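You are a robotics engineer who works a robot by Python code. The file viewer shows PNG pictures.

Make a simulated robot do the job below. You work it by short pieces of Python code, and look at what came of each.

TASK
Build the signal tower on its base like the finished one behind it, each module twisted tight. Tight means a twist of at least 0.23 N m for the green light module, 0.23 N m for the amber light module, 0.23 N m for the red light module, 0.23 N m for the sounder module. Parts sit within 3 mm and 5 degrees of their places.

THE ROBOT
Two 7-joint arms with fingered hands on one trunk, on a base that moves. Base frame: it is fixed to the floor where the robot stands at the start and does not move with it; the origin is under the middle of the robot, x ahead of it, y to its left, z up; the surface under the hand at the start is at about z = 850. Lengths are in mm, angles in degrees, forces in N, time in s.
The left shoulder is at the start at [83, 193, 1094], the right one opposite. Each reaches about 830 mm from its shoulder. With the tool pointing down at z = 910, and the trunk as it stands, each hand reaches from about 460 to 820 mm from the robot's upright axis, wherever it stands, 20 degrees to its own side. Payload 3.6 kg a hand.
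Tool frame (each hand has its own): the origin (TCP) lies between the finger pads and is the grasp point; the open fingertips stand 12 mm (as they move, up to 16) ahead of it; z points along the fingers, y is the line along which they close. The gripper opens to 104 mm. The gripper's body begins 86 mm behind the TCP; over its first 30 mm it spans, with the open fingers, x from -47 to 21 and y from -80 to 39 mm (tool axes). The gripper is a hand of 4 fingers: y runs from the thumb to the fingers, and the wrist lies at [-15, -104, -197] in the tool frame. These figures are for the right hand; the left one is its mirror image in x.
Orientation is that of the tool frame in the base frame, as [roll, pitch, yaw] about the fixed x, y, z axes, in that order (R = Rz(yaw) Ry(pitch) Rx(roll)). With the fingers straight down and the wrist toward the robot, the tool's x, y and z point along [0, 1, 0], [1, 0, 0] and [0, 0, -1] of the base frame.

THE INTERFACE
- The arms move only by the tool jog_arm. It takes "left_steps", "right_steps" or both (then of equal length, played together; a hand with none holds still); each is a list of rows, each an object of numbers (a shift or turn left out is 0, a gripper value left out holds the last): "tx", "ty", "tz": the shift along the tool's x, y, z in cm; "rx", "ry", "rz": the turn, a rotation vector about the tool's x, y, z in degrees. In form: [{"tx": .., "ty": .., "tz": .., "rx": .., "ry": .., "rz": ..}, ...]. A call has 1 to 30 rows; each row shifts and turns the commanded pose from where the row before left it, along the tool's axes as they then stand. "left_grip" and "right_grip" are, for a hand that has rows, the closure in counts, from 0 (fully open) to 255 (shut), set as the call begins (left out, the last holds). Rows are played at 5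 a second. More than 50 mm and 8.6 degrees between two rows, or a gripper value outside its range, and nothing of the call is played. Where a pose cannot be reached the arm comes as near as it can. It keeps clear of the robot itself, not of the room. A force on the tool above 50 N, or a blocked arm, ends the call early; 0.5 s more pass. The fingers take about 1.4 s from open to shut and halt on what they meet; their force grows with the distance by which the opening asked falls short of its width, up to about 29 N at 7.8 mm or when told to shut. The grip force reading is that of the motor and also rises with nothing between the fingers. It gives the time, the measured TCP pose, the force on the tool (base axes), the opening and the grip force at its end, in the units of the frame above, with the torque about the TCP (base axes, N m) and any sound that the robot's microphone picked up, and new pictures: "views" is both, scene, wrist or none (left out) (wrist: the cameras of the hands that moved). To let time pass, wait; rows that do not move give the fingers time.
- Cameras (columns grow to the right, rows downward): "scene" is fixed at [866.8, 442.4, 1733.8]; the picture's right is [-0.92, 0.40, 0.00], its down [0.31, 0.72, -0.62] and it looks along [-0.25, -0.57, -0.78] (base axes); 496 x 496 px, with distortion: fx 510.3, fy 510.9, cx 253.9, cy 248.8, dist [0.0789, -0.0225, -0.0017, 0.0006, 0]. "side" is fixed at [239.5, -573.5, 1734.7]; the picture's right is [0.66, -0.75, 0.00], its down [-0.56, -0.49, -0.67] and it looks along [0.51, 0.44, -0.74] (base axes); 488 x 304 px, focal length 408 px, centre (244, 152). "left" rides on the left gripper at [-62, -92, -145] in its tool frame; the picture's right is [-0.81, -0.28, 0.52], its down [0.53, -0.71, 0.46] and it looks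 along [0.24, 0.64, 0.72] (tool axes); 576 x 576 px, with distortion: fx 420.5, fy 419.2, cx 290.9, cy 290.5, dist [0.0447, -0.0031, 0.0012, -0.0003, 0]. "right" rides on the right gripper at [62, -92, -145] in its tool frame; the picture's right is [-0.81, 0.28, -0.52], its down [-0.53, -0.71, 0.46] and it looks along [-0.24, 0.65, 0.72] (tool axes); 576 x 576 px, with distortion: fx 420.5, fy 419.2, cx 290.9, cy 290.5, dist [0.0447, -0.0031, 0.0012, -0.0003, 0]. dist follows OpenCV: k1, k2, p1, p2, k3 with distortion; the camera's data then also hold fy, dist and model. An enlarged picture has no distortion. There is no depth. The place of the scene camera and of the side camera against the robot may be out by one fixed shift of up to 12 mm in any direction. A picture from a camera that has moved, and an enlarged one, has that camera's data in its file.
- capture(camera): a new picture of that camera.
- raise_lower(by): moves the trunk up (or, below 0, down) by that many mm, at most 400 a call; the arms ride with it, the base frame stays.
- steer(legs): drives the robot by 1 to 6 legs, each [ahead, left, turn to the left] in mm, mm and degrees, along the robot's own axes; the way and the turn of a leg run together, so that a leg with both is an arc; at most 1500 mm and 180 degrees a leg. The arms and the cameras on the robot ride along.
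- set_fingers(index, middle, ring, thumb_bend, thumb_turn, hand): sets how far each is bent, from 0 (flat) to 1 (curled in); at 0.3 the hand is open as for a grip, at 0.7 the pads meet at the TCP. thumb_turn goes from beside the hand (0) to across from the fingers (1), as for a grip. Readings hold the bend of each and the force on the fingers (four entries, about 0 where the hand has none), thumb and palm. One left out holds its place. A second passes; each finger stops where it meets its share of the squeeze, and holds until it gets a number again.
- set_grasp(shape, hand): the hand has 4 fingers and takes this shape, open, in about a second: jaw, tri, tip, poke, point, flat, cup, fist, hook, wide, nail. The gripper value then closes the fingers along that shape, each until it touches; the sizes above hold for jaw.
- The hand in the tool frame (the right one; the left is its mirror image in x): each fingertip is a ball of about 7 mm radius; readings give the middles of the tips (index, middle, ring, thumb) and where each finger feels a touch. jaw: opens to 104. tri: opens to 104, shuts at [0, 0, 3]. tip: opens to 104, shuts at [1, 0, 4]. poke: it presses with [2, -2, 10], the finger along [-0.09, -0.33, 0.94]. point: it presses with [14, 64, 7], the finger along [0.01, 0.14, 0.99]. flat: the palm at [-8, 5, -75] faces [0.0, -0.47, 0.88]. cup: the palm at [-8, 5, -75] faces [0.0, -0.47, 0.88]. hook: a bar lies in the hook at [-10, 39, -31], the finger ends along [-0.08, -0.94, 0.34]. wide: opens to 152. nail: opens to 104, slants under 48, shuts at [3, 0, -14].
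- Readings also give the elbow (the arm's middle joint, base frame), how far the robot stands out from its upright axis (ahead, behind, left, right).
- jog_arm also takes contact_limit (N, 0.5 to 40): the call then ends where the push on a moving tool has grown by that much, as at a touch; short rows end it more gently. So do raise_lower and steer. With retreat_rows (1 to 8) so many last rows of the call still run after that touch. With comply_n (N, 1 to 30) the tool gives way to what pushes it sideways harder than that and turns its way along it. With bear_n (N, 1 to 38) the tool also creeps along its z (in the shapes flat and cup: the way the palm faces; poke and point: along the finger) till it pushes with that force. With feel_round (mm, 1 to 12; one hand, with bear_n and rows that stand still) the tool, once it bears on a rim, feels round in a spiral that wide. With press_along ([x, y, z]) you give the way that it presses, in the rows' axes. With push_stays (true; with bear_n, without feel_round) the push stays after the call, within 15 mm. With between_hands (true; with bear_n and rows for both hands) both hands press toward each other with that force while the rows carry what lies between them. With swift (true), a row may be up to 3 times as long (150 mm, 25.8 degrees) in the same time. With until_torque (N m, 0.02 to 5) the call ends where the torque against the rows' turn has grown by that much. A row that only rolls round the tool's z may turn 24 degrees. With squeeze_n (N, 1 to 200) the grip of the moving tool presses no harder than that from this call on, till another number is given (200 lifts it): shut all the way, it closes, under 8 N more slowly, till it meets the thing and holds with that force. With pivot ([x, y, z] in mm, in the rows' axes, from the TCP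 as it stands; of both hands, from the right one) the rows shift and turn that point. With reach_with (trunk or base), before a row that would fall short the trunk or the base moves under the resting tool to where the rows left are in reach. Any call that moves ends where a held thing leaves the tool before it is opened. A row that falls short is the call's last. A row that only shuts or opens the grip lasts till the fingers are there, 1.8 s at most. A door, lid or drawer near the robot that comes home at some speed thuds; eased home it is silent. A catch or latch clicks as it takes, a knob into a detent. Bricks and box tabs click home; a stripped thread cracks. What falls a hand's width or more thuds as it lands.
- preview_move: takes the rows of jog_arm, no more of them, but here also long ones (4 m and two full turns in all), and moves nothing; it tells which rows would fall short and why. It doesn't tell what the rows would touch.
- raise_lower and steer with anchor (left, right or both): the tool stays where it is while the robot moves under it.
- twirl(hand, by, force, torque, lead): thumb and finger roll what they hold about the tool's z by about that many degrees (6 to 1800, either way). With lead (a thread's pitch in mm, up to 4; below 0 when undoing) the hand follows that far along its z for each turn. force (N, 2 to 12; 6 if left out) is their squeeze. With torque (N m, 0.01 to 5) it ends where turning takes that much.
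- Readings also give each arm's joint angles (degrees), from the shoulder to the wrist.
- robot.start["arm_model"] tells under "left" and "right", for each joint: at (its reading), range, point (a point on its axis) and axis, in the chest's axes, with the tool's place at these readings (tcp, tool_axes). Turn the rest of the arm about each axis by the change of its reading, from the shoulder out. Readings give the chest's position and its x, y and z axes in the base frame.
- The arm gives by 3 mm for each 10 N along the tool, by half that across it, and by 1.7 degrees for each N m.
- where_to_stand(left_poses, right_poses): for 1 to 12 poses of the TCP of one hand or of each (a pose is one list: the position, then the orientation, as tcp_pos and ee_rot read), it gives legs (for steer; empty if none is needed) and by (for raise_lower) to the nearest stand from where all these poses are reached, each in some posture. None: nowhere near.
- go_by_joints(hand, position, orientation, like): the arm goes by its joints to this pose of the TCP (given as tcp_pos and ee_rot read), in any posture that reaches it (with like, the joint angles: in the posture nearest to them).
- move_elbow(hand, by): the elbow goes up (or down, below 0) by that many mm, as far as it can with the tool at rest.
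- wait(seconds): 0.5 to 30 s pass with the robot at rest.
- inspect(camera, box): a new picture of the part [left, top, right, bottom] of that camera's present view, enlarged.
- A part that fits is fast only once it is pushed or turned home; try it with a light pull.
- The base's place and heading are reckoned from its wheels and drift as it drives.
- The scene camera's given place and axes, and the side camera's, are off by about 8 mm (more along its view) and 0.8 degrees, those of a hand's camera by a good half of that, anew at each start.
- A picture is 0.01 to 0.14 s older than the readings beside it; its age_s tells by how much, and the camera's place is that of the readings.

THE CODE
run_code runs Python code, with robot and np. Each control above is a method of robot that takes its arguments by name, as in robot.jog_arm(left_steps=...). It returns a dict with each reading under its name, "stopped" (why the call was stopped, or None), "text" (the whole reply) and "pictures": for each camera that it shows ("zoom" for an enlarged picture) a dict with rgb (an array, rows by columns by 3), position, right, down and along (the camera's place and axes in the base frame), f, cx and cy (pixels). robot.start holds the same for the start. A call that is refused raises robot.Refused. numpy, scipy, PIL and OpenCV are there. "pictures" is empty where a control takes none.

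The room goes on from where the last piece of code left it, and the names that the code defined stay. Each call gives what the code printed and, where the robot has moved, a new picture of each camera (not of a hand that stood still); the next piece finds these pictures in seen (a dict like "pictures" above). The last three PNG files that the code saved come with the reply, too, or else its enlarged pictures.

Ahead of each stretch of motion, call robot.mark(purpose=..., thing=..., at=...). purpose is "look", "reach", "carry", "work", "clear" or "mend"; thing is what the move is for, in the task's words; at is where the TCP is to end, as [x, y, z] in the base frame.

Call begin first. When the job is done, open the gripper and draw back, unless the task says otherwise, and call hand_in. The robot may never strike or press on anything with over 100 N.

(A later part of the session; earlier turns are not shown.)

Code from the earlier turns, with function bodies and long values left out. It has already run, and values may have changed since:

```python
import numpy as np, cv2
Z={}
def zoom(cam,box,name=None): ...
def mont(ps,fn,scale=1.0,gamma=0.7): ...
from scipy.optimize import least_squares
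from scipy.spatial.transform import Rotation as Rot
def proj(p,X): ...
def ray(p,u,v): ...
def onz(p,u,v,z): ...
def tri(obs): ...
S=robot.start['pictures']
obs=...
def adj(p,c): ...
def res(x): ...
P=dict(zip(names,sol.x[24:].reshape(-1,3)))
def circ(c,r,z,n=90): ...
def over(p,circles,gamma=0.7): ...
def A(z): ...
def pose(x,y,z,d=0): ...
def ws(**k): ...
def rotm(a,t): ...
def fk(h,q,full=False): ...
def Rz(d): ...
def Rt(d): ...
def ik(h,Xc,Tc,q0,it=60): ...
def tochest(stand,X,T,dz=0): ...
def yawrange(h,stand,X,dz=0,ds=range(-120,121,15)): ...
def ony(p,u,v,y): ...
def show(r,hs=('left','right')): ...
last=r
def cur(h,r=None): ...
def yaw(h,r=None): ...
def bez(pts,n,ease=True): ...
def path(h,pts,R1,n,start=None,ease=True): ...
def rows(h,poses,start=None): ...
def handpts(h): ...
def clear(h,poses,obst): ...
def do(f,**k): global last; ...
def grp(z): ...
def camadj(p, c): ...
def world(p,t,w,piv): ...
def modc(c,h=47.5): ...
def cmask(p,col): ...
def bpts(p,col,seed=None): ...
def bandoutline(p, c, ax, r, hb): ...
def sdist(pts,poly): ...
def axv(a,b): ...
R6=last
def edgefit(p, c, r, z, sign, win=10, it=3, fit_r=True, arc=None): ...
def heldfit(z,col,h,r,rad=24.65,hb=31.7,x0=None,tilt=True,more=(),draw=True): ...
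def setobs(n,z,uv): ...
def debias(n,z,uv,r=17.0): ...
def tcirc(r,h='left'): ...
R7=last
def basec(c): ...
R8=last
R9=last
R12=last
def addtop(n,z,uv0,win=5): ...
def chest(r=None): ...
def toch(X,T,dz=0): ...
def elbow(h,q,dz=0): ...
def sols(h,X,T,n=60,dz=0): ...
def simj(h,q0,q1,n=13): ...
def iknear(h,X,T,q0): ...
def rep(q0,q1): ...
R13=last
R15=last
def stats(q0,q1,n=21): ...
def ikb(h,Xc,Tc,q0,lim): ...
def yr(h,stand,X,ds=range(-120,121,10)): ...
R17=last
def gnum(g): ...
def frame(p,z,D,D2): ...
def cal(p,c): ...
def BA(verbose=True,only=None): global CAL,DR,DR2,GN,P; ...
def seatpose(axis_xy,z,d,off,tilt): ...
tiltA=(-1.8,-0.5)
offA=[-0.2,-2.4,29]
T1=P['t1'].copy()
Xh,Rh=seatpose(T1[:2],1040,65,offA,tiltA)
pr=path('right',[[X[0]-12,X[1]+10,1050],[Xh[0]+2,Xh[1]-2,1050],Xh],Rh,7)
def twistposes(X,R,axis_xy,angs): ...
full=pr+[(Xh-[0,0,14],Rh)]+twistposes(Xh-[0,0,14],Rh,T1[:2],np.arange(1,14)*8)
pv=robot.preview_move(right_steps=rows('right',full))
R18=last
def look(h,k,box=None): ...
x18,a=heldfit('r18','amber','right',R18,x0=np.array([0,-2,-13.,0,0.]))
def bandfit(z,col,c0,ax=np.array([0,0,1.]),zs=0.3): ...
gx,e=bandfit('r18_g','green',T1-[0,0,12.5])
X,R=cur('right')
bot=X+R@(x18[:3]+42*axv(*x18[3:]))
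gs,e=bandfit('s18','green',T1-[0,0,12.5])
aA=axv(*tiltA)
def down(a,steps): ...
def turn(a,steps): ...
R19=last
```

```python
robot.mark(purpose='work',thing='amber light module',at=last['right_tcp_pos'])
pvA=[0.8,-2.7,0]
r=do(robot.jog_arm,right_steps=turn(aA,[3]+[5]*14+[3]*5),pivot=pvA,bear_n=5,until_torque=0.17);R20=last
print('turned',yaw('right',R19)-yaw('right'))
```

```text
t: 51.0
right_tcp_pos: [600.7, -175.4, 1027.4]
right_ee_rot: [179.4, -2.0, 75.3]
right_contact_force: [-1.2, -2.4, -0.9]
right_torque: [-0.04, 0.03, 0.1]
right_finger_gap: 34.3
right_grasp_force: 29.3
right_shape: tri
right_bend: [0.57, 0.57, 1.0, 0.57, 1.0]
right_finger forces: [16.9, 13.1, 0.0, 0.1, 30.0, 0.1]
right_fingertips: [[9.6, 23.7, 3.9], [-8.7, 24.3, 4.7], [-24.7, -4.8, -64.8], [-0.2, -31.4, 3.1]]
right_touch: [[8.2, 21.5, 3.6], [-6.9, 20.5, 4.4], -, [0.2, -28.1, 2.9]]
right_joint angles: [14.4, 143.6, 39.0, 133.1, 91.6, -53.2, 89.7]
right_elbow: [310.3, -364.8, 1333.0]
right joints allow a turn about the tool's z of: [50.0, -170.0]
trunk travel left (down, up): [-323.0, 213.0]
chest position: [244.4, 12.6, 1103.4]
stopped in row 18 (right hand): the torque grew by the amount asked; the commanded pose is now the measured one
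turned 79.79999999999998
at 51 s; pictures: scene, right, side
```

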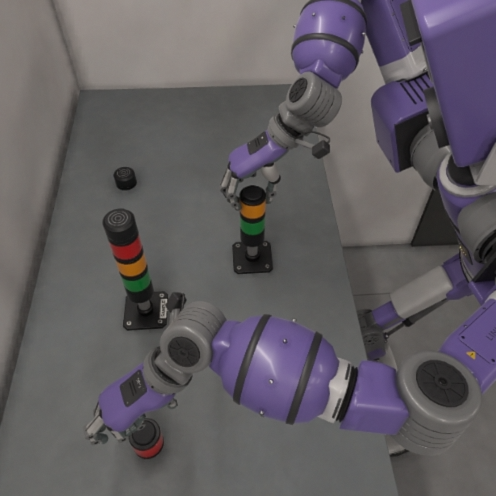

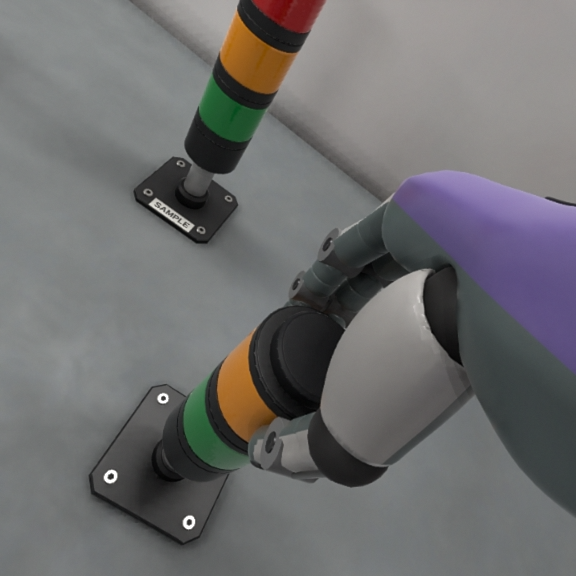

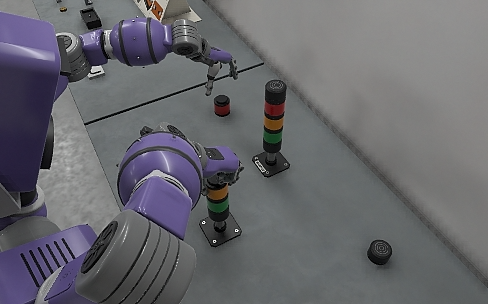

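```python
rw=turn(aA,[1.5]*5+[1.0]*15)
print(robot.preview_move(right_steps=rw)['text'])
r=do(robot.jog_arm,right_steps=rw,pivot=pvA,until_torque=0.27);R21=last
print('turned',yaw('right',R19)-yaw('right'))
```

```text
every row is in reach
right fingertips at the last pose, as now bent (base frame): [[627.0, -183.0, 1024.0], [616.0, -197.0, 1023.0], [582.0, -195.0, 1091.0], [576.0, -157.0, 1024.0]]
t: 54.4
right_tcp_pos: [600.5, -176.8, 1026.9]
right_ee_rot: [179.5, -1.9, 60.6]
right_contact_force: [-2.8, -3.7, -0.2]
right_torque: [-0.03, 0.0, 0.36]
right_finger_gap: 33.5
right_grasp_force: 29.2
right_shape: tri
right_bend: [0.57, 0.57, 1.0, 0.58, 1.0]
right_finger forces: [17.0, 12.0, 0.0, 0.0, 30.8, 0.0]
right_fingertips: [[9.6, 23.7, 3.9], [-8.7, 24.3, 4.7], [-24.7, -4.8, -64.8], [-0.2, -31.4, 3.1]]
right_touch: [[9.0, 21.3, 3.6], [-6.7, 20.7, 4.2], -, [0.7, -28.0, 3.0]]
right_joint angles: [-1.9, 139.2, 58.8, 131.7, 88.0, -77.7, 105.1]
right_elbow: [357.5, -384.0, 1290.1]
right joints allow a turn about the tool's z of: [30.0, -190.0]
trunk travel left (down, up): [-323.0, 213.0]
chest position: [244.4, 12.6, 1103.8]
stopped in row 14 (right hand): the torque grew by the amount asked; the commanded pose is now the measured one
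turned 94.5
at 54 s; pictures: scene, right, side
```

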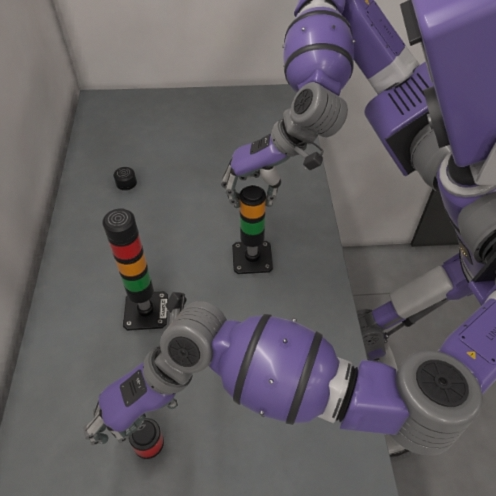

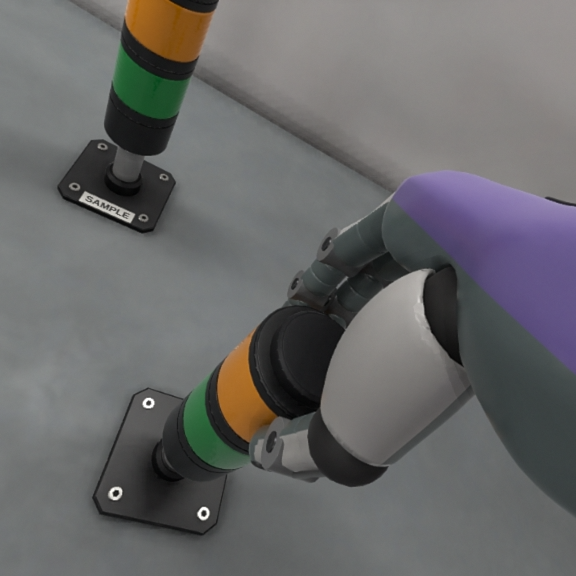

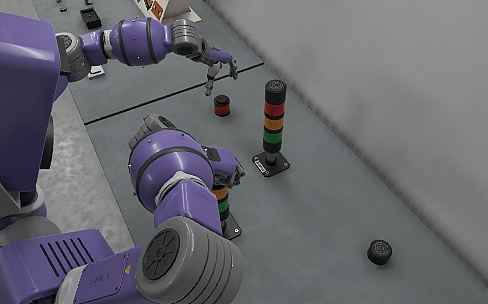

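```python
zoom('right',[50,115,185,250],'r21_sample');zoom('right',[82,380,242,540],'r21_base');zoom('right',[126,310,306,490],'r21_t')
sn=P['snd'].copy();rd=P['red'].copy()
X,R=cur('right')
up=[(X+[0,0,dz],R) for dz in(10,28,48)]
pr=up+path('right',[[X[0]+5,X[1]-10,1120],[700,-380,1090],[sn[0],sn[1],1020],[sn[0],sn[1],950]],Rt(-22),14,start=up[-1])
print(clear('right',pr[3:],{'sample':(P['sample'],25,1131),'tower':(T1,25,1052)}))
pv=robot.preview_move(right_steps=rows('right',pr)+rows('right',[(np.array([sn[0],sn[1],870]),Rt(-22))],start=pr[-1]));print(pv['text'])
pl=path('left',[[rd[0],rd[1],935],[rd[0],rd[1],915],[rd[0],rd[1],880]],Rt(0),6)
print(robot.preview_move(left_steps=rows('left',pl))['text'])
mont([Z['r21_sample'],Z['r21_base'],Z['r21_t']],'a.png')
```

```text
{'sample': 154, 'tower': 24}
every row is in reach
right fingertips at the last pose, as now bent (base frame): [[818.0, -505.0, 867.0], [811.0, -521.0, 867.0], [779.0, -525.0, 936.0], [762.0, -492.0, 868.0]]
every row is in reach
left fingertips at the last pose, as now bent (base frame): [[968.0, 107.0, 876.0], [968.0, 125.0, 876.0], [908.0, 141.0, 936.0], [861.0, 116.0, 877.0]]
at 54 s; pictures: scene, side, a.png
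```

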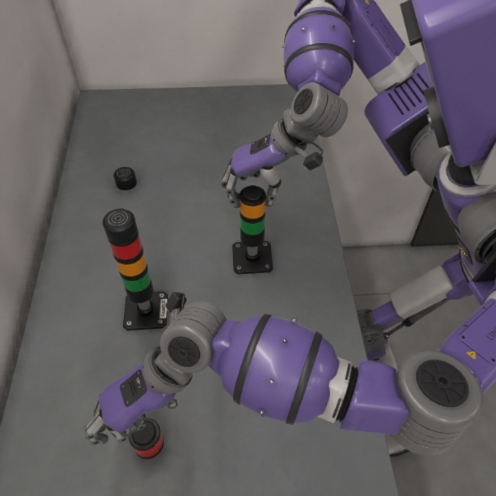

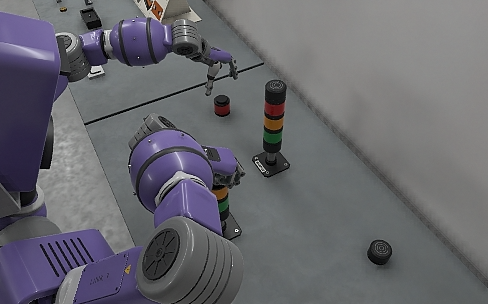

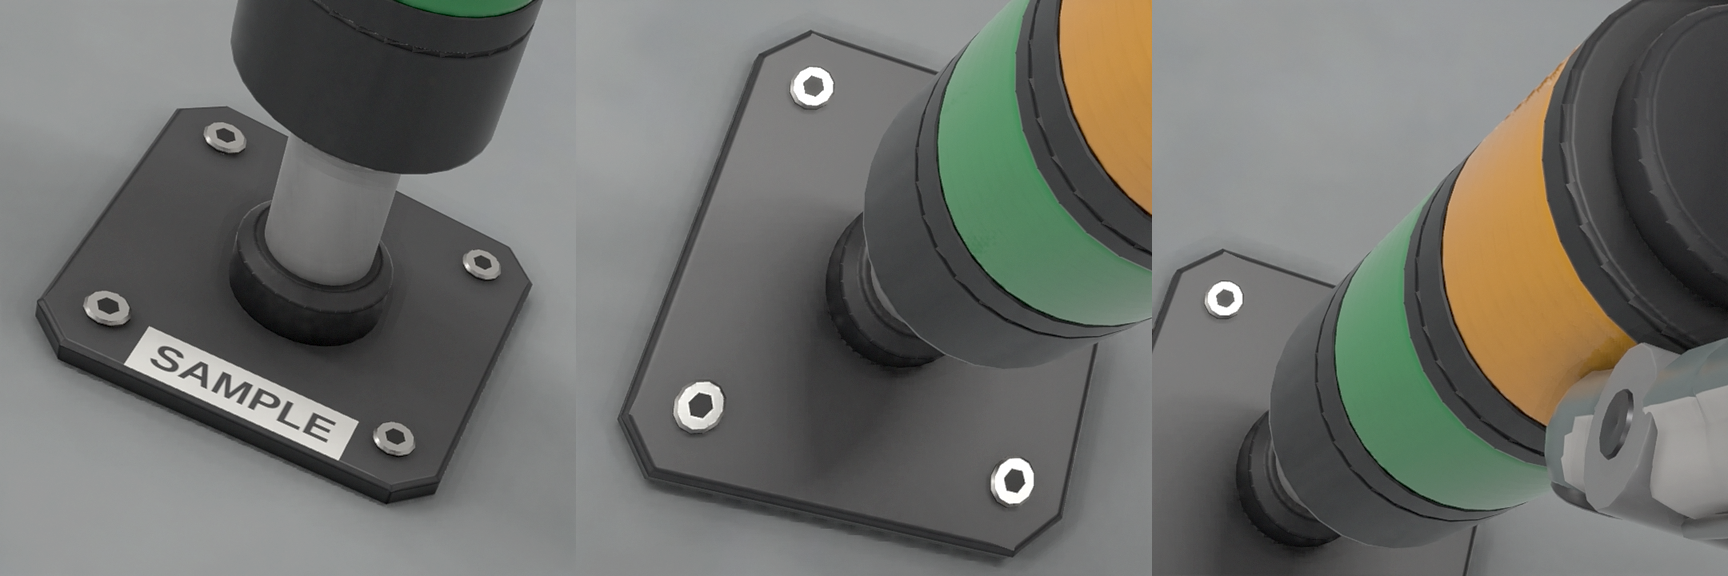

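```python
obs['A']+=[('r21_sample',107,305)];obs['B']+=[('r21_sample',395,436)];obs['C']+=[('r21_sample',482,262)];obs['D']+=[('r21_sample',225,135)]
obs['b4']+=[('r21_base',813-576,86)];obs['b3']+=[('r21_base',701-576,405)];obs['b2']+=[('r21_base',1014-576,481)]
robot.mark(purpose='clear',thing='amber light module',at=list(cur('right')[0]+[0,0,48]))
r=do(robot.jog_arm,right_steps=[{}],right_grip=30)
X,R=cur('right')
up=[(X+[0,0,dz],R) for dz in(10,28,48)]
pr=up+path('right',[[X[0]+5,X[1]-10,1120],[700,-380,1090],[sn[0],sn[1],1020],[sn[0],sn[1],950]],Rt(-22),14,start=up[-1])
pl=path('left',[[rd[0],rd[1],935],[rd[0],rd[1],915],[rd[0],rd[1],880]],Rt(0),7)
robot.mark(purpose='reach',thing='red light module',at=[rd[0],rd[1],880])
r=do(robot.jog_arm,right_steps=rows('right',pr),left_steps=[{}]*10+rows('left',pl));R22=last
zoom('left',[200,270,420,490],'l22_red')
x22,a=heldfit('l22_red','red','left',R22,x0=np.array([0,0,-13.,0,0.]))
u,v=proj(cal(last['pictures'].get('right',robot.capture(camera='right')['pictures']['right']),'r'),sn-[0,0,10])[0]
zoom('right',[int(u-70),int(v-70),int(u+70),int(v+70)],'r22_snd')
mont([a,over(cal(Z['r22_snd'],'r'),[(sn,25,sn[2]-5),(sn,25,851.5),(sn,0.3,sn[2])])],'a.png',gamma=1)
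```

```text
t: 56.2
right_tcp_pos: [600.9, -176.9, 1027.7]
right_ee_rot: [179.4, -1.9, 60.0]
right_contact_force: [-0.6, 1.1, 0.6]
right_mean force: [-0.36, -0.63, -0.02]
right_torque: [-0.01, -0.03, 0.0]
right_finger_gap: 91.4
right_grasp_force: 0.1
right_shape: tri
right_bend: [0.34, 0.35, 0.95, 0.35, 0.98]
right_finger forces: [0.1, 0.0, 0.0, 0.0, 0.0, 0.0]
right_fingertips: [[8.1, 53.4, 3.8], [-9.4, 53.2, 4.0], [-24.9, -7.2, -55.2], [0.1, -53.9, 3.1]]
right_joint angles: [-1.8, 139.6, 58.7, 131.6, 88.2, -77.8, 105.7]
right_elbow: [356.9, -384.2, 1289.4]
right joints allow a turn about the tool's z of: [30.0, -190.0]
trunk travel left (down, up): [-323.0, 213.0]
chest position: [244.5, 12.9, 1103.8]
t: 60.1
left_tcp_pos: [915.7, 117.3, 880.0]
left_ee_rot: [-179.7, 0.0, 90.1]
left_contact_force: [-0.1, 0.6, 0.7]
left_torque: [-0.02, 0.02, 0.0]
left_finger_gap: 92.2
left_grasp_force: 0.1
left_shape: tri
left_bend: [0.35, 0.34, 0.95, 0.34, 0.98]
left_finger forces: [0.0, 0.1, 0.0, 0.0, 0.1, 0.0]
left_fingertips: [[-9.3, 52.8, 4.2], [9.2, 52.7, 4.0], [25.1, -7.2, -56.3], [0.6, -54.1, 3.9]]
left_joint angles: [125.1, 34.4, -97.3, 69.8, 65.1, -60.0, 53.1]
left_elbow: [583.6, 309.0, 1101.1]
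right_tcp_pos: [795.3, -501.7, 949.2]
right_ee_rot: [179.9, -0.1, 68.5]
right_contact_force: [0.6, 0.0, 0.2]
right_torque: [0.0, -0.01, 0.0]
right_finger_gap: 91.0
right_grasp_force: 0.1
right_shape: tri
right_bend: [0.34, 0.35, 0.95, 0.36, 0.98]
right_finger forces: [0.0, 0.1, 0.0, 0.0, 0.0, 0.0]
right_fingertips: [[8.1, 53.4, 3.8], [-9.4, 53.2, 4.0], [-24.9, -7.2, -55.2], [0.1, -53.9, 3.1]]
right_joint angles: [-35.1, 131.0, 57.6, 58.7, 96.6, -49.6, 23.0]
right_elbow: [406.4, -428.4, 1161.0]
left joints allow a turn about the tool's z of: [70.0, -70.0]
right joints allow a turn about the tool's z of: [50.0, -40.0]
trunk travel left (down, up): [-323.0, 213.0]
chest position: [243.3, 13.8, 1105.7]
l22_red band top in tool, tilt [ -2.14  -3.59 -12.17   0.     0.12] med 0.37
at 60 s; pictures: scene, right, left, side, a.png
```

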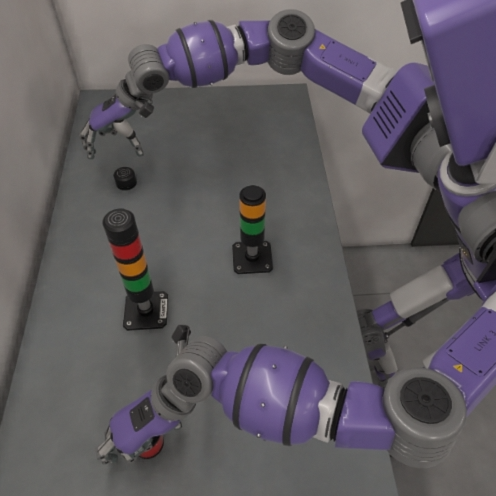

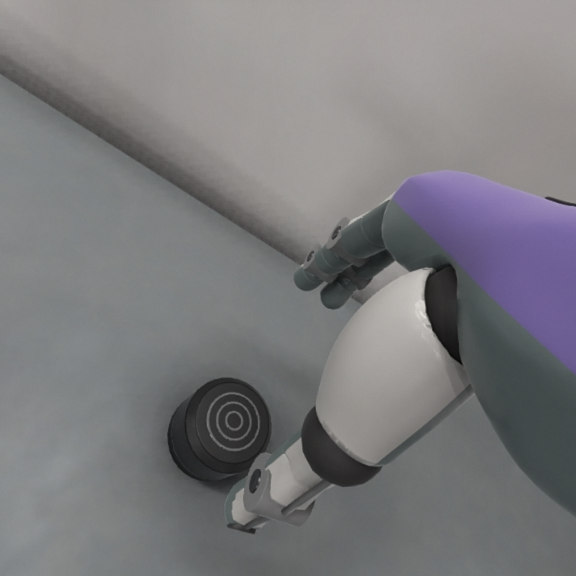

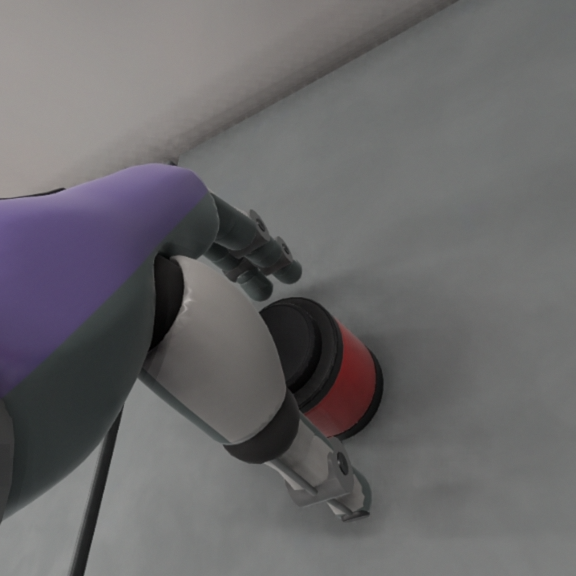

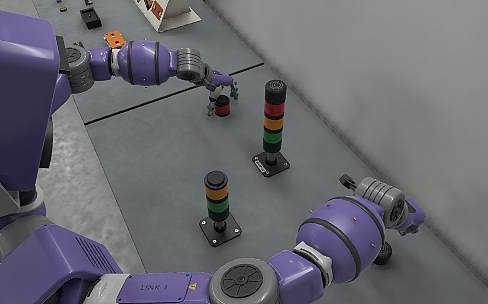

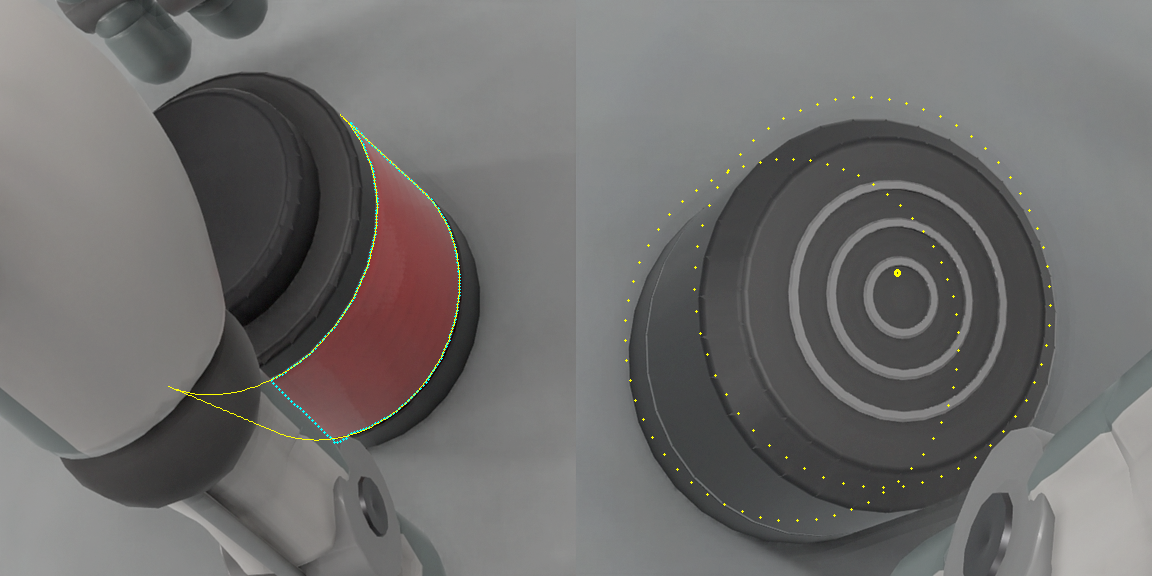

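```python
obs['snd']+=[('r22_snd',901-576,297)]
r=do(robot.jog_arm,left_steps=[{'tx':-0.25,'ty':-0.25}]+[{}]*5,left_grip=255,squeeze_n=14);R23=last
BA();T1=P['t1'].copy();T2=T1+[0,0,48.2]
X,R=cur('left');dS=5
pl=path('left',[[X[0],X[1],1000],[780,110,1100],[690,-50,1115],[645,-133,1106]],Rt(dS),14)
print(clear('left',pl,{'sample':(P['sample'],25,1131),'tower':(T1,25,1052)}))
Xs=np.r_[T1[:2],1075];full=pl+[(Xs+[0,0,14],Rt(dS)),(Xs,Rt(dS))]+twistposes(Xs,Rt(dS),T1[:2],np.arange(1,14)*8)
print(robot.preview_move(left_steps=rows('left',full))['text'])
print([round(10*np.linalg.norm([a['tx'],a['ty'],a['tz']])) for a in rows('left',pl)])
```

```text
t: 61.7
left_tcp_pos: [910.8, 113.2, 881.0]
left_ee_rot: [-179.7, 0.1, 90.1]
left_contact_force: [1.1, 0.1, 0.1]
left_mean force: [0.09, 0.13, 0.02]
left_torque: [-0.02, 0.02, -0.01]
left_finger_gap: 55.9
left_grasp_force: 0.2
left_shape: tri
left_bend: [0.49, 0.53, 0.95, 0.45, 0.99]
left_finger forces: [0.1, 0.1, 0.0, 0.1, 0.0, 0.0]
left_fingertips: [[-7.4, 34.0, 4.0], [8.9, 28.1, 3.4], [25.1, -7.2, -56.3], [-0.4, -39.0, 3.4]]
left_joint angles: [125.2, 34.6, -97.3, 70.8, 64.7, -60.3, 53.9]
left_elbow: [583.2, 307.8, 1100.6]
left joints allow a turn about the tool's z of: [70.0, -70.0]
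trunk travel left (down, up): [-323.0, 213.0]
chest position: [243.5, 13.7, 1105.7]
cost 38.1 drift [ 0.01 -2.27 -0.6 ] [1.41 1.61 0.53]
[[ 0.59  0.84  2.7  -0.24  0.26 -0.17]
 [ 0.37 -0.31 -0.32  0.14 -0.58  0.07]
 [-2.6   3.14 -1.59  0.02 -0.15 -0.09]
 [-0.34  4.37  8.   -0.18 -0.43 -0.1 ]]
green [813.2  -9.9 905.4] [0.6 0.5 1.9]
red [913.1 114.8 905.5] [0.7 0.6 1.9]
amber [ 590.3 -325.4  905.4] [0.6 0.7 1.9]
base [ 600.1 -174.3  955.1] [0.5 0.5 1.9]
snd [ 790.4 -502.7  886. ] [0.8 0.8 2. ]
sample [ 847.2 -135.1 1128.1] [0.6 0.5 1.8]
t1 [ 600.1 -174.2 1003.4] [0.6 0.5 1.9]
{('base', 'd2_base'): [0.4, -2.9]}
{'l17': [-0.18, -0.42, -0.21, -0.05, 0.03, -0.01], 'r17': [0.06, 0.08, -0.17, 0.04, 0.03, -0.02], 'r21': [-0.32, 0.35, 0.05, 0.06, 0.02, -0.02], 'r22': [0.43, -0.02, 0.13, -0.01, -0.05, 0.02]}
{'sample': 76, 'tower': 43}
every row is in reach
left fingertips at the last pose, as now bent (base frame): [[587.0, -202.0, 1069.0], [604.0, -201.0, 1069.0], [625.0, -171.0, 1129.0], [605.0, -138.0, 1070.0]]
[20, 27, 32, 37, 41, 43, 44, 44, 43, 41, 37, 32, 27, 20]
at 62 s; pictures: scene, left, side
```

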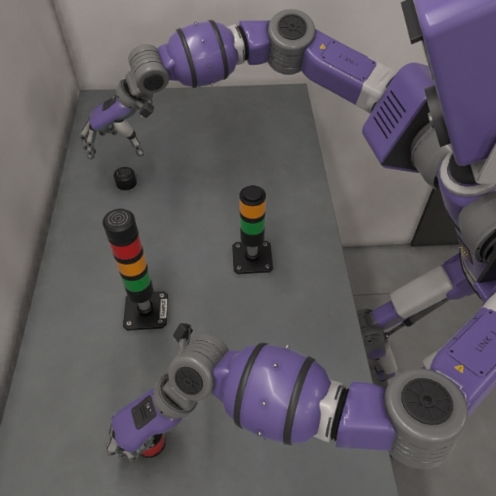

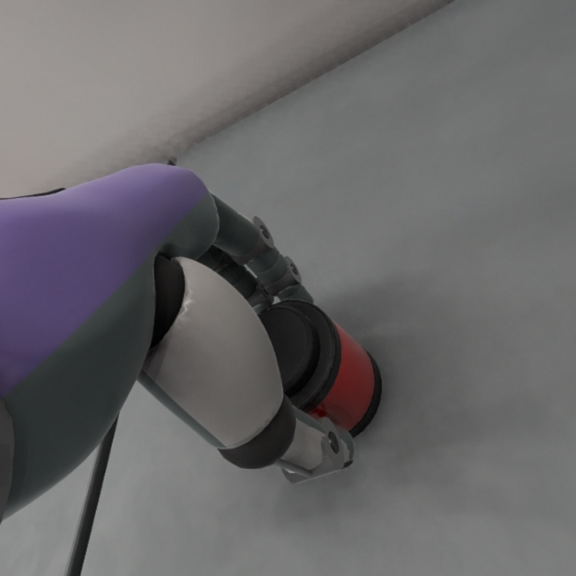

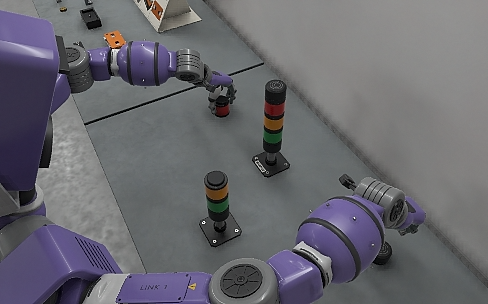

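```python
r=do(robot.jog_arm,left_steps=[{}],left_grip=255,squeeze_n=14);R24=last
if last['left_grasp_force']>8 and 35<last['left_finger_gap']<52:
    robot.mark(purpose='carry',thing='red light module',at=[T1[0],T1[1],1075])
    X,R=cur('left')
    pl=path('left',[[X[0],X[1],1000],[780,110,1100],[690,-50,1115],[645,-133,1106]],Rt(dS),14)
    r=do(robot.jog_arm,left_steps=rows('left',pl),squeeze_n=200);R25=last
```

```text
t: 62.6
left_tcp_pos: [910.7, 113.3, 881.0]
left_ee_rot: [-179.7, 0.1, 90.1]
left_contact_force: [0.2, -0.3, 0.4]
left_mean force: [-0.09, -0.25, 0.0]
left_torque: [0.02, -0.03, 0.0]
left_finger_gap: 43.3
left_grasp_force: 14.2
left_shape: tri
left_bend: [0.57, 0.57, 0.96, 0.5, 1.0]
left_finger forces: [2.8, 1.6, 0.1, 0.0, 4.4, 0.1]
left_fingertips: [[-8.8, 23.8, 3.5], [8.8, 24.9, 3.1], [25.1, -7.2, -56.3], [0.1, -36.4, 2.8]]
left_touch: [[-8.0, 18.9, 3.8], [8.0, 19.2, 2.3], -, [1.1, -30.2, 3.0]]
left_joint angles: [125.2, 34.6, -97.3, 70.8, 64.7, -60.3, 53.9]
left_elbow: [583.2, 307.8, 1100.6]
left joints allow a turn about the tool's z of: [70.0, -70.0]
trunk travel left (down, up): [-323.0, 213.0]
chest position: [243.4, 13.7, 1105.7]
t: 65.9
left_tcp_pos: [644.5, -134.7, 1104.0]
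left_ee_rot: [-179.8, 0.0, 94.7]
left_contact_force: [0.2, -0.1, -0.7]
left_torque: [0.04, -0.01, -0.01]
left_finger_gap: 34.8
left_grasp_force: 20.9
left_shape: tri
left_bend: [0.58, 0.58, 1.0, 0.55, 1.0]
left_finger forces: [11.2, 10.8, 0.0, 0.0, 21.2, 0.1]
left_fingertips: [[-9.4, 22.5, 4.1], [9.7, 23.4, 4.3], [25.1, -4.0, -65.3], [-0.7, -35.5, 2.9]]
left_touch: [[-8.9, 17.9, 3.8], [8.0, 18.9, 3.7], -, [0.1, -30.0, 2.6]]
left_joint angles: [154.7, 5.0, -86.0, 90.7, 84.9, -101.7, 96.2]
left_elbow: [552.7, 157.9, 1259.6]
left joints allow a turn about the tool's z of: [160.0, -60.0]
trunk travel left (down, up): [-323.0, 213.0]
chest position: [244.5, 12.7, 1102.8]
at 66 s; pictures: scene, left, side
```

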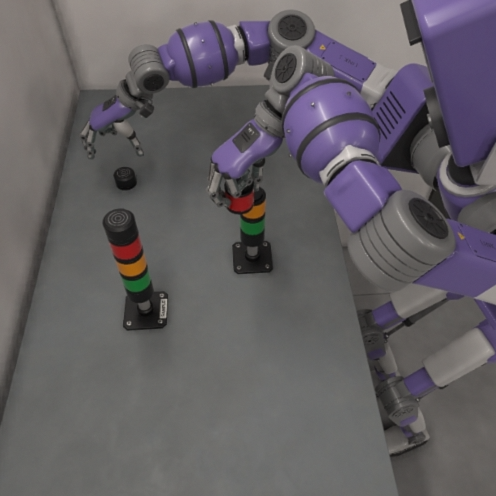

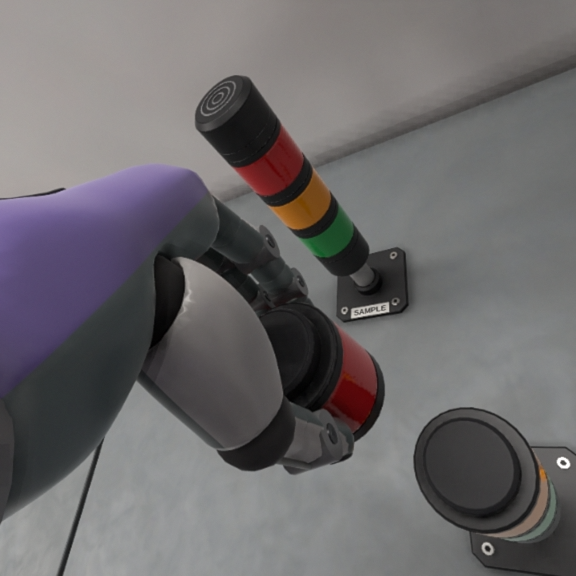

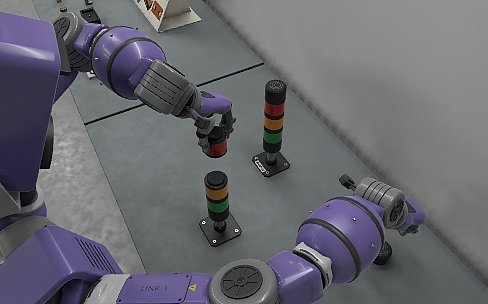

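```python
zoom('left',[400,396,576,572],'l25_top');zoom('left',[245,285,410,450],'l25_held');zoom('left',[325,235,420,330],'l25_sample')
x25,a=heldfit('l25_held','red','left',R25,x0=np.array([0,-5,-12.,0,0.]));print(tcirc(R25),tcirc(R24))
p=cal(Z['l25_top'],'l');xx,e,pts=edgefit(p,onz(p,*debias('t1','l25_top',((468-400)*576/176,(464-396)*576/176)),T2[2]),17,T2[2],+1,win=14,it=6);print(xx,e,T2)
look('left','25x');Z['d25']=Z['d25x'];Z['s25']=Z['s25x']
X,R=cur('left');c0=X+R@x25[:3]
for z in('d25','s25'):
    gx,e=bandfit(z,'red',c0);print(z,(gx-c0).round(2),round(e,2))
mont([a,over(p,[(xx,xx[2],T2[2]),(xx,25,T2[2]-7.5)]),over(Z['l25_sample'],[])],'a.png',gamma=1)
```

```text
l25_held band top in tool, tilt [ -1.2   -4.82 -13.1   -0.5   -0.34] med 0.4
[ 0.9  -5.03] [ 0.46 -4.8 ]
[ 598.44107312 -175.13654167   16.9161211 ] 0.03311443365059219 [ 600.11406825 -174.23247608 1051.57857605]
d25 [2.24 1.65 0.  ] 0.69
s25 [2.88 2.05 0.  ] 0.9
at 66 s; pictures: a.png
```

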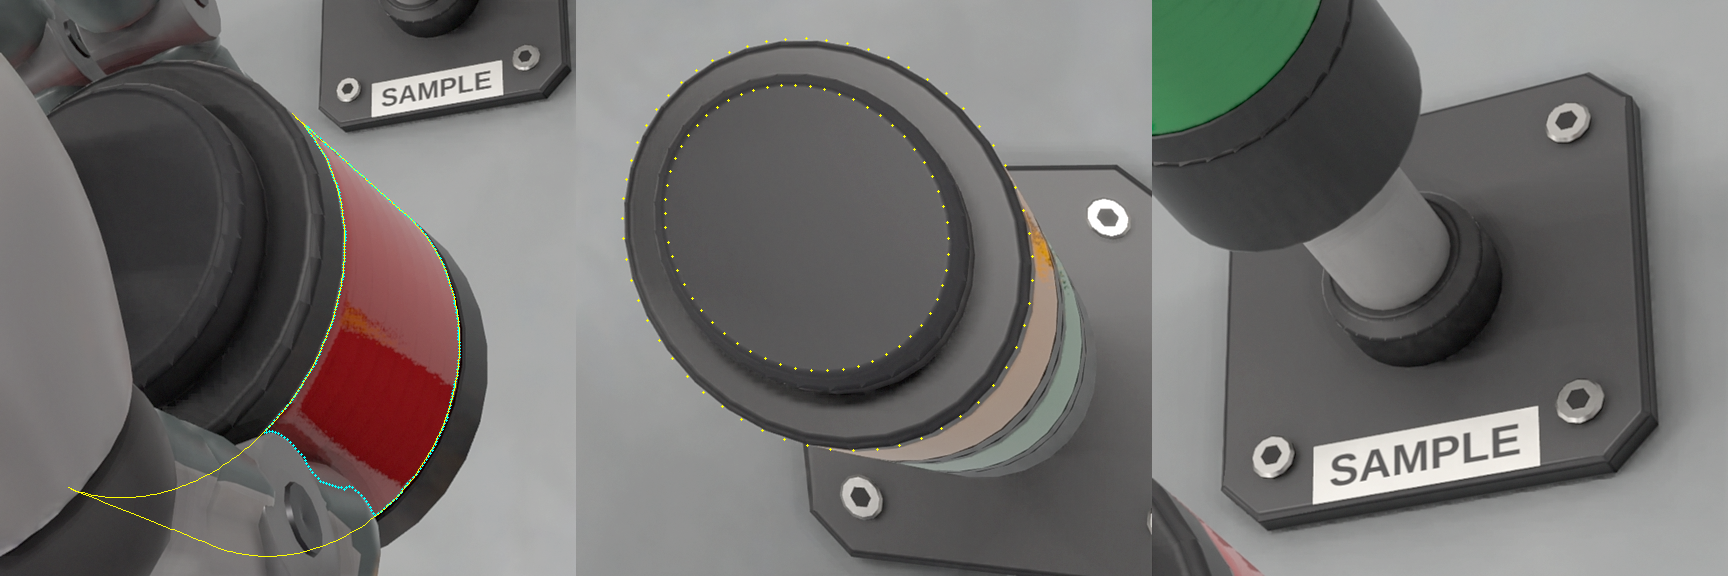

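```python
X,R=cur('left');tiltR=tuple(x25[3:]*0.7);aR=axv(*tiltR);offR=x25[:3]+42*axv(*x25[3:])
Xh,Rh=seatpose(xx[:2],1088.5,dS,offR,tiltR);print(Xh,offR)
pl=path('left',[[Xh[0]+8,Xh[1]+8,1104],Xh],Rh,5)
r=do(robot.jog_arm,left_steps=rows('left',pl)+[{}]);R26=last
look('left',26);zoom('left',[280,310,460,490],'l26_a')
x26,a=heldfit('l26','red','left',R26,x0=np.array([0,-5,-12.5,0,0.]))
X,R=cur('left');bot=X+R@(x26[:3]+42*axv(*x26[3:]))
def cmask(p,col):
    a=cv2.GaussianBlur(p['rgb'].astype(np.float32),(0,0),1.0);r,g,b=a[...,0],a[...,1],a[...,2];s=r+g+b+20
    ch=(a.max(2)-a.min(2))/s;hue=cv2.cvtColor(a/255,cv2.COLOR_RGB2HSV)[...,0]
    m={'green':(hue>90)&(hue<170),'red':(hue<12)|(hue>340),'amber':(hue>16)&(hue<55)}[col]&(ch>0.05)
    return m.astype(np.uint8),ch
gx,e=bandfit('l26_a','amber',T2-[0,0,12.5]);print('red bottom - amber axis',(bot-gx)[:2].round(2),e,'height over spigot',bot[2]-T2[2],'axis',(R@axv(*x26[3:])).round(3))
for z in('d26','s26'):
    g1,e1=bandfit(z,'red',X+R@x26[:3]);g2,e2=bandfit(z,'amber',T2-[0,0,12.5]);print(z,(g1-g2)[:2].round(2),round(e1,2),round(e2,2))
mont([over(cal(Z['l26_a'],'l'),[(gx,24.65,gx[2]),(gx,24.65,gx[2]-31.7)]),over(Z['d26'],[]),over(Z['s26'],[])],'a.png',gamma=1)
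```

```text
[ 603.25365564 -173.31973403 1088.5       ] [-1.56697745 -5.07259051 28.90242255]
t: 67.4
left_tcp_pos: [603.3, -171.7, 1088.2]
left_ee_rot: [179.4, -0.1, 95.0]
left_contact_force: [-0.5, 0.5, -0.4]
left_torque: [0.0, -0.02, -0.03]
left_finger_gap: 34.8
left_grasp_force: 20.1
left_shape: tri
left_bend: [0.58, 0.58, 1.0, 0.55, 1.0]
left_finger forces: [10.7, 11.0, 0.0, 0.0, 21.0, 0.1]
left_fingertips: [[-9.4, 22.5, 4.1], [9.7, 23.4, 4.3], [25.1, -4.0, -65.3], [-0.3, -34.8, 3.5]]
left_touch: [[-8.5, 18.0, 3.5], [7.9, 19.0, 4.3], -, [-0.3, -29.8, 3.4]]
left_joint angles: [155.8, -2.5, -86.1, 90.8, 86.5, -102.7, 104.1]
left_elbow: [537.2, 119.2, 1262.0]
left joints allow a turn about the tool's z of: [170.0, -50.0]
trunk travel left (down, up): [-323.0, 213.0]
chest position: [244.4, 12.7, 1102.4]
l26 band top in tool, tilt [ -1.16  -4.63 -12.33  -0.5   -0.38] med 0.36
red bottom - amber axis [-0.69  3.1 ] 0.27742349932600674 height over spigot 6.89749412256765 axis [ 0.004 -0.007 -1.   ]
d26 [-0.29  3.64] 0.87 0.29
s26 [ 3.58 11.78] 1.23 0.53
at 67 s; pictures: scene, left, side, a.png
```

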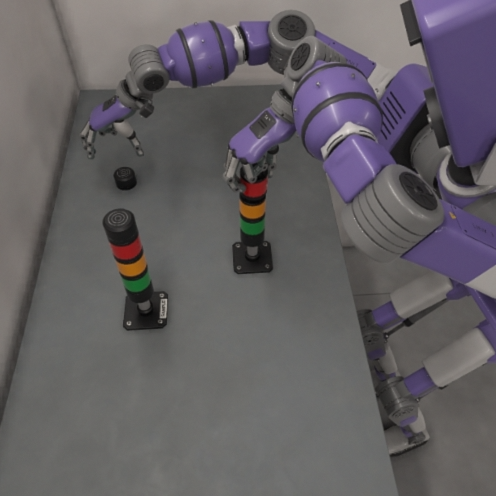

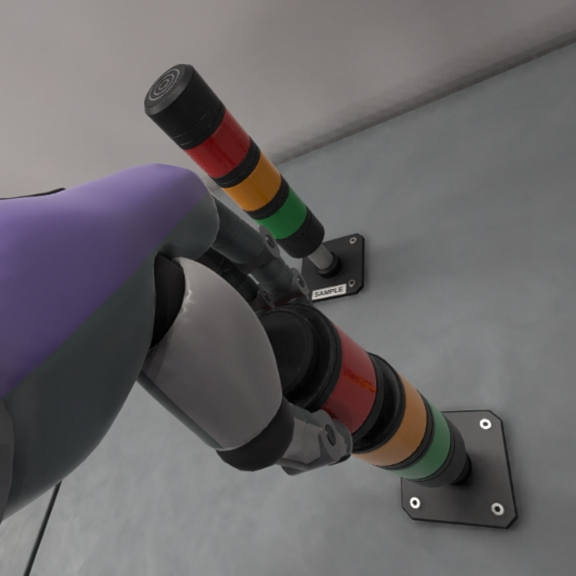

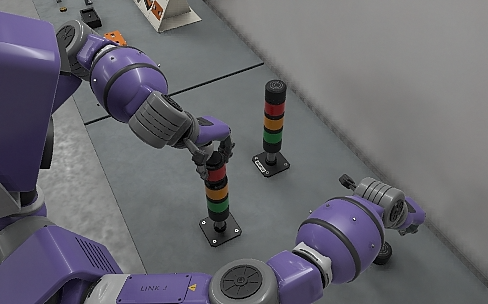

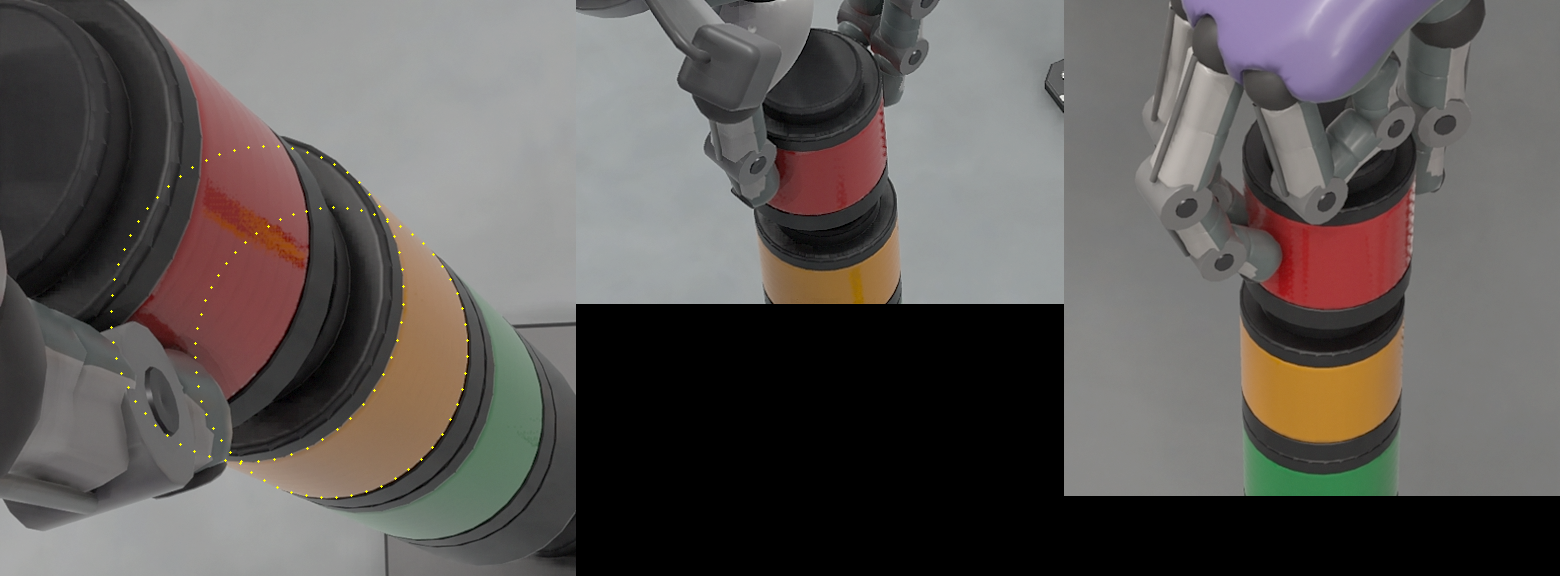

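```python
X,R=cur('left');c=np.array([0.6,-3.2,0])
pl=[(X+c*0.7-[0,0,1],R),(X+c-[0,0,2.5],R),(X+c-[0,0,4.5],R)]+[(X+c-[0,0,4.5+2*k],R) for k in range(1,8)]
robot.mark(purpose='carry',thing='red light module',at=list(X+c-[0,0,13]))
r=do(robot.jog_arm,left_steps=rows('left',pl),contact_limit=5);R27=last;print(tcirc(last))
look('left',27);mont([Z['l27'],Z['d27'],Z['s27']],'a.png')
```

```text
t: 69.9
left_tcp_pos: [603.6, -175.1, 1077.0]
left_ee_rot: [179.5, -0.1, 95.0]
left_contact_force: [-0.4, -1.5, 0.4]
left_torque: [-0.02, 0.11, -0.03]
left_finger_gap: 33.4
left_grasp_force: 28.9
left_shape: tri
left_bend: [0.58, 0.59, 1.0, 0.55, 1.0]
left_finger forces: [16.0, 14.6, 0.0, 0.0, 30.4, 0.1]
left_fingertips: [[-9.4, 22.5, 4.1], [8.5, 22.2, 2.8], [25.1, -4.0, -65.3], [-0.3, -34.8, 3.5]]
left_touch: [[-8.4, 17.3, 3.1], [7.6, 18.6, 3.3], -, [-0.8, -29.7, 3.3]]
left_joint angles: [154.4, -2.9, -86.8, 91.5, 85.5, -102.1, 105.2]
left_elbow: [545.5, 114.4, 1254.2]
left joints allow a turn about the tool's z of: [170.0, -50.0]
trunk travel left (down, up): [-323.0, 213.0]
chest position: [244.3, 12.6, 1102.4]
stopped in row 10 (left hand): the force on the tool changed by as much as was asked; the commanded pose now lies on the row's line, as far along as the tool got
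[ 1.84 -5.31]
at 70 s; pictures: scene, left, side, a.png
```

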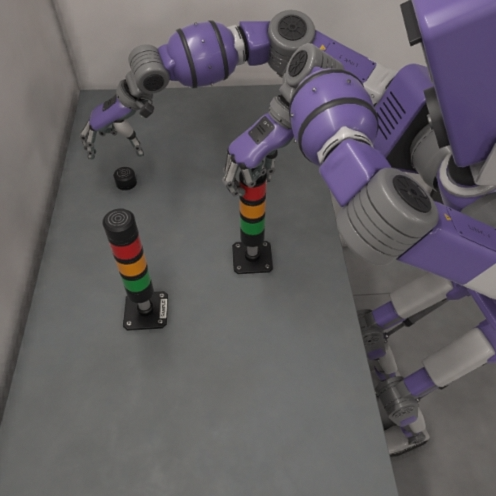

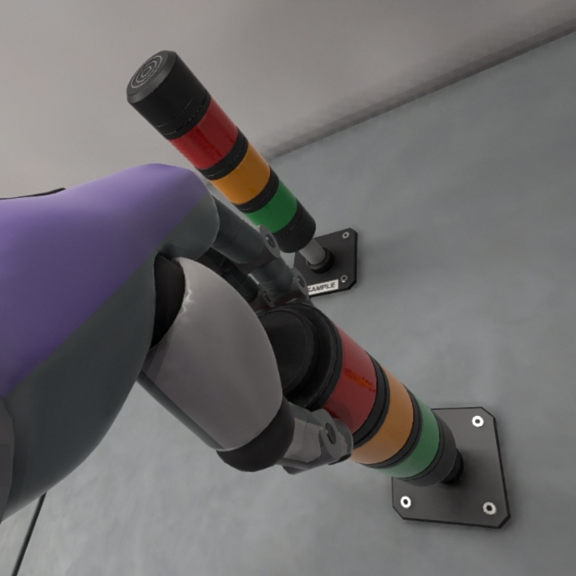

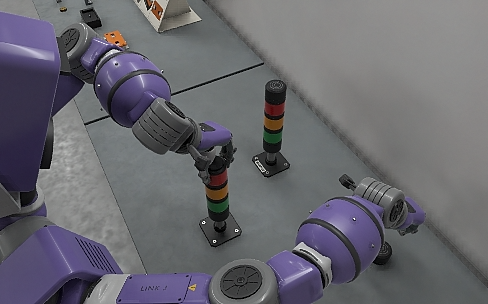

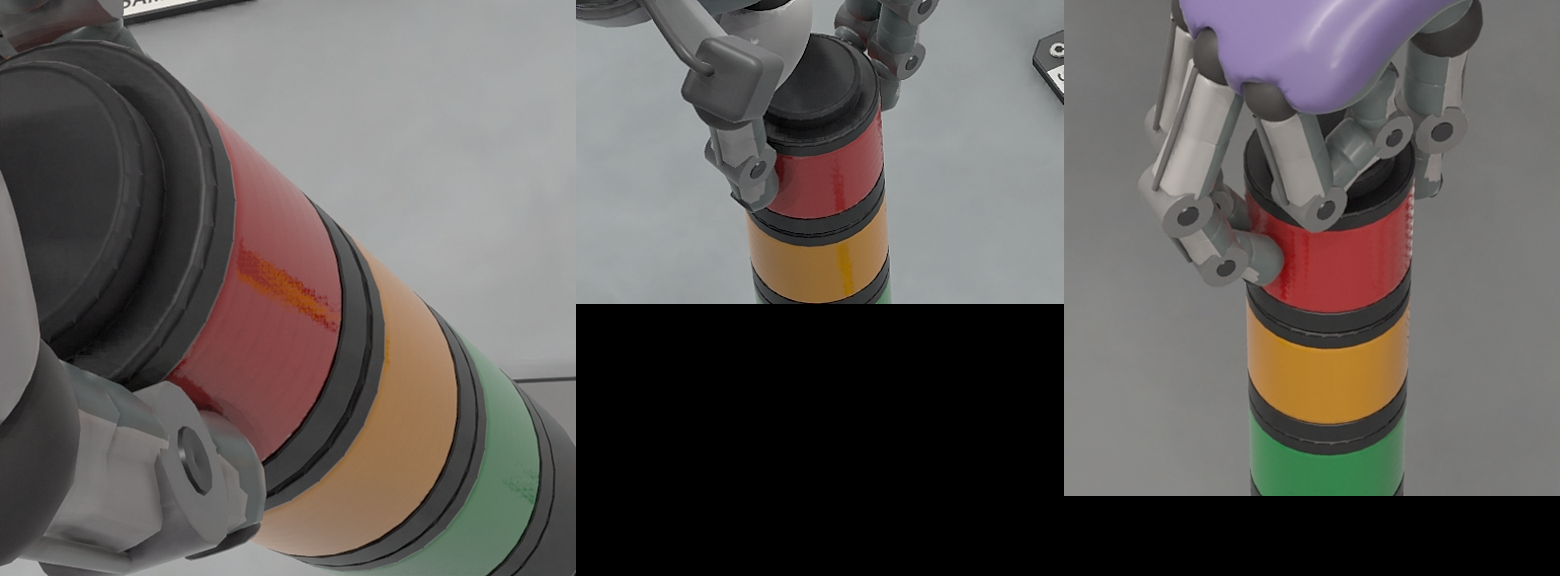

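```python
robot.mark(purpose='work',thing='red light module',at=last['left_tcp_pos'])
pvR=[-0.5,-5.1,0]
r=do(robot.jog_arm,left_steps=turn(aR,[3]+[5]*14+[3]*5),pivot=pvR,bear_n=5,until_torque=0.17);R28=last
print('turned',yaw('left',R27)-yaw('left'))
```

```text
t: 74.2
left_tcp_pos: [600.4, -180.0, 1073.8]
left_ee_rot: [179.8, -0.8, 18.2]
left_contact_force: [-2.5, 0.5, 0.4]
left_torque: [0.01, 0.05, 0.1]
left_finger_gap: 33.4
left_grasp_force: 29.2
left_shape: tri
left_bend: [0.59, 0.59, 1.0, 0.55, 1.0]
left_finger forces: [14.7, 14.6, 0.0, 0.1, 29.3, 0.0]
left_fingertips: [[-8.3, 22.7, 4.4], [8.5, 22.2, 2.8], [25.1, -4.0, -65.3], [-0.4, -34.9, 3.0]]
left_touch: [[-7.9, 17.6, 4.5], [7.3, 18.1, 2.7], -, [-0.9, -30.6, 3.4]]
left_joint angles: [137.0, 12.8, -72.6, 97.6, 90.1, -74.6, 25.9]
left_elbow: [591.3, 196.5, 1174.7]
left joints allow a turn about the tool's z of: [100.0, -130.0]
trunk travel left (down, up): [-323.0, 213.0]
chest position: [244.0, 12.7, 1102.4]
stopped in row 18 (left hand): the torque grew by the amount asked; the commanded pose is now the measured one
turned 76.8
at 74 s; pictures: scene, left, side
```

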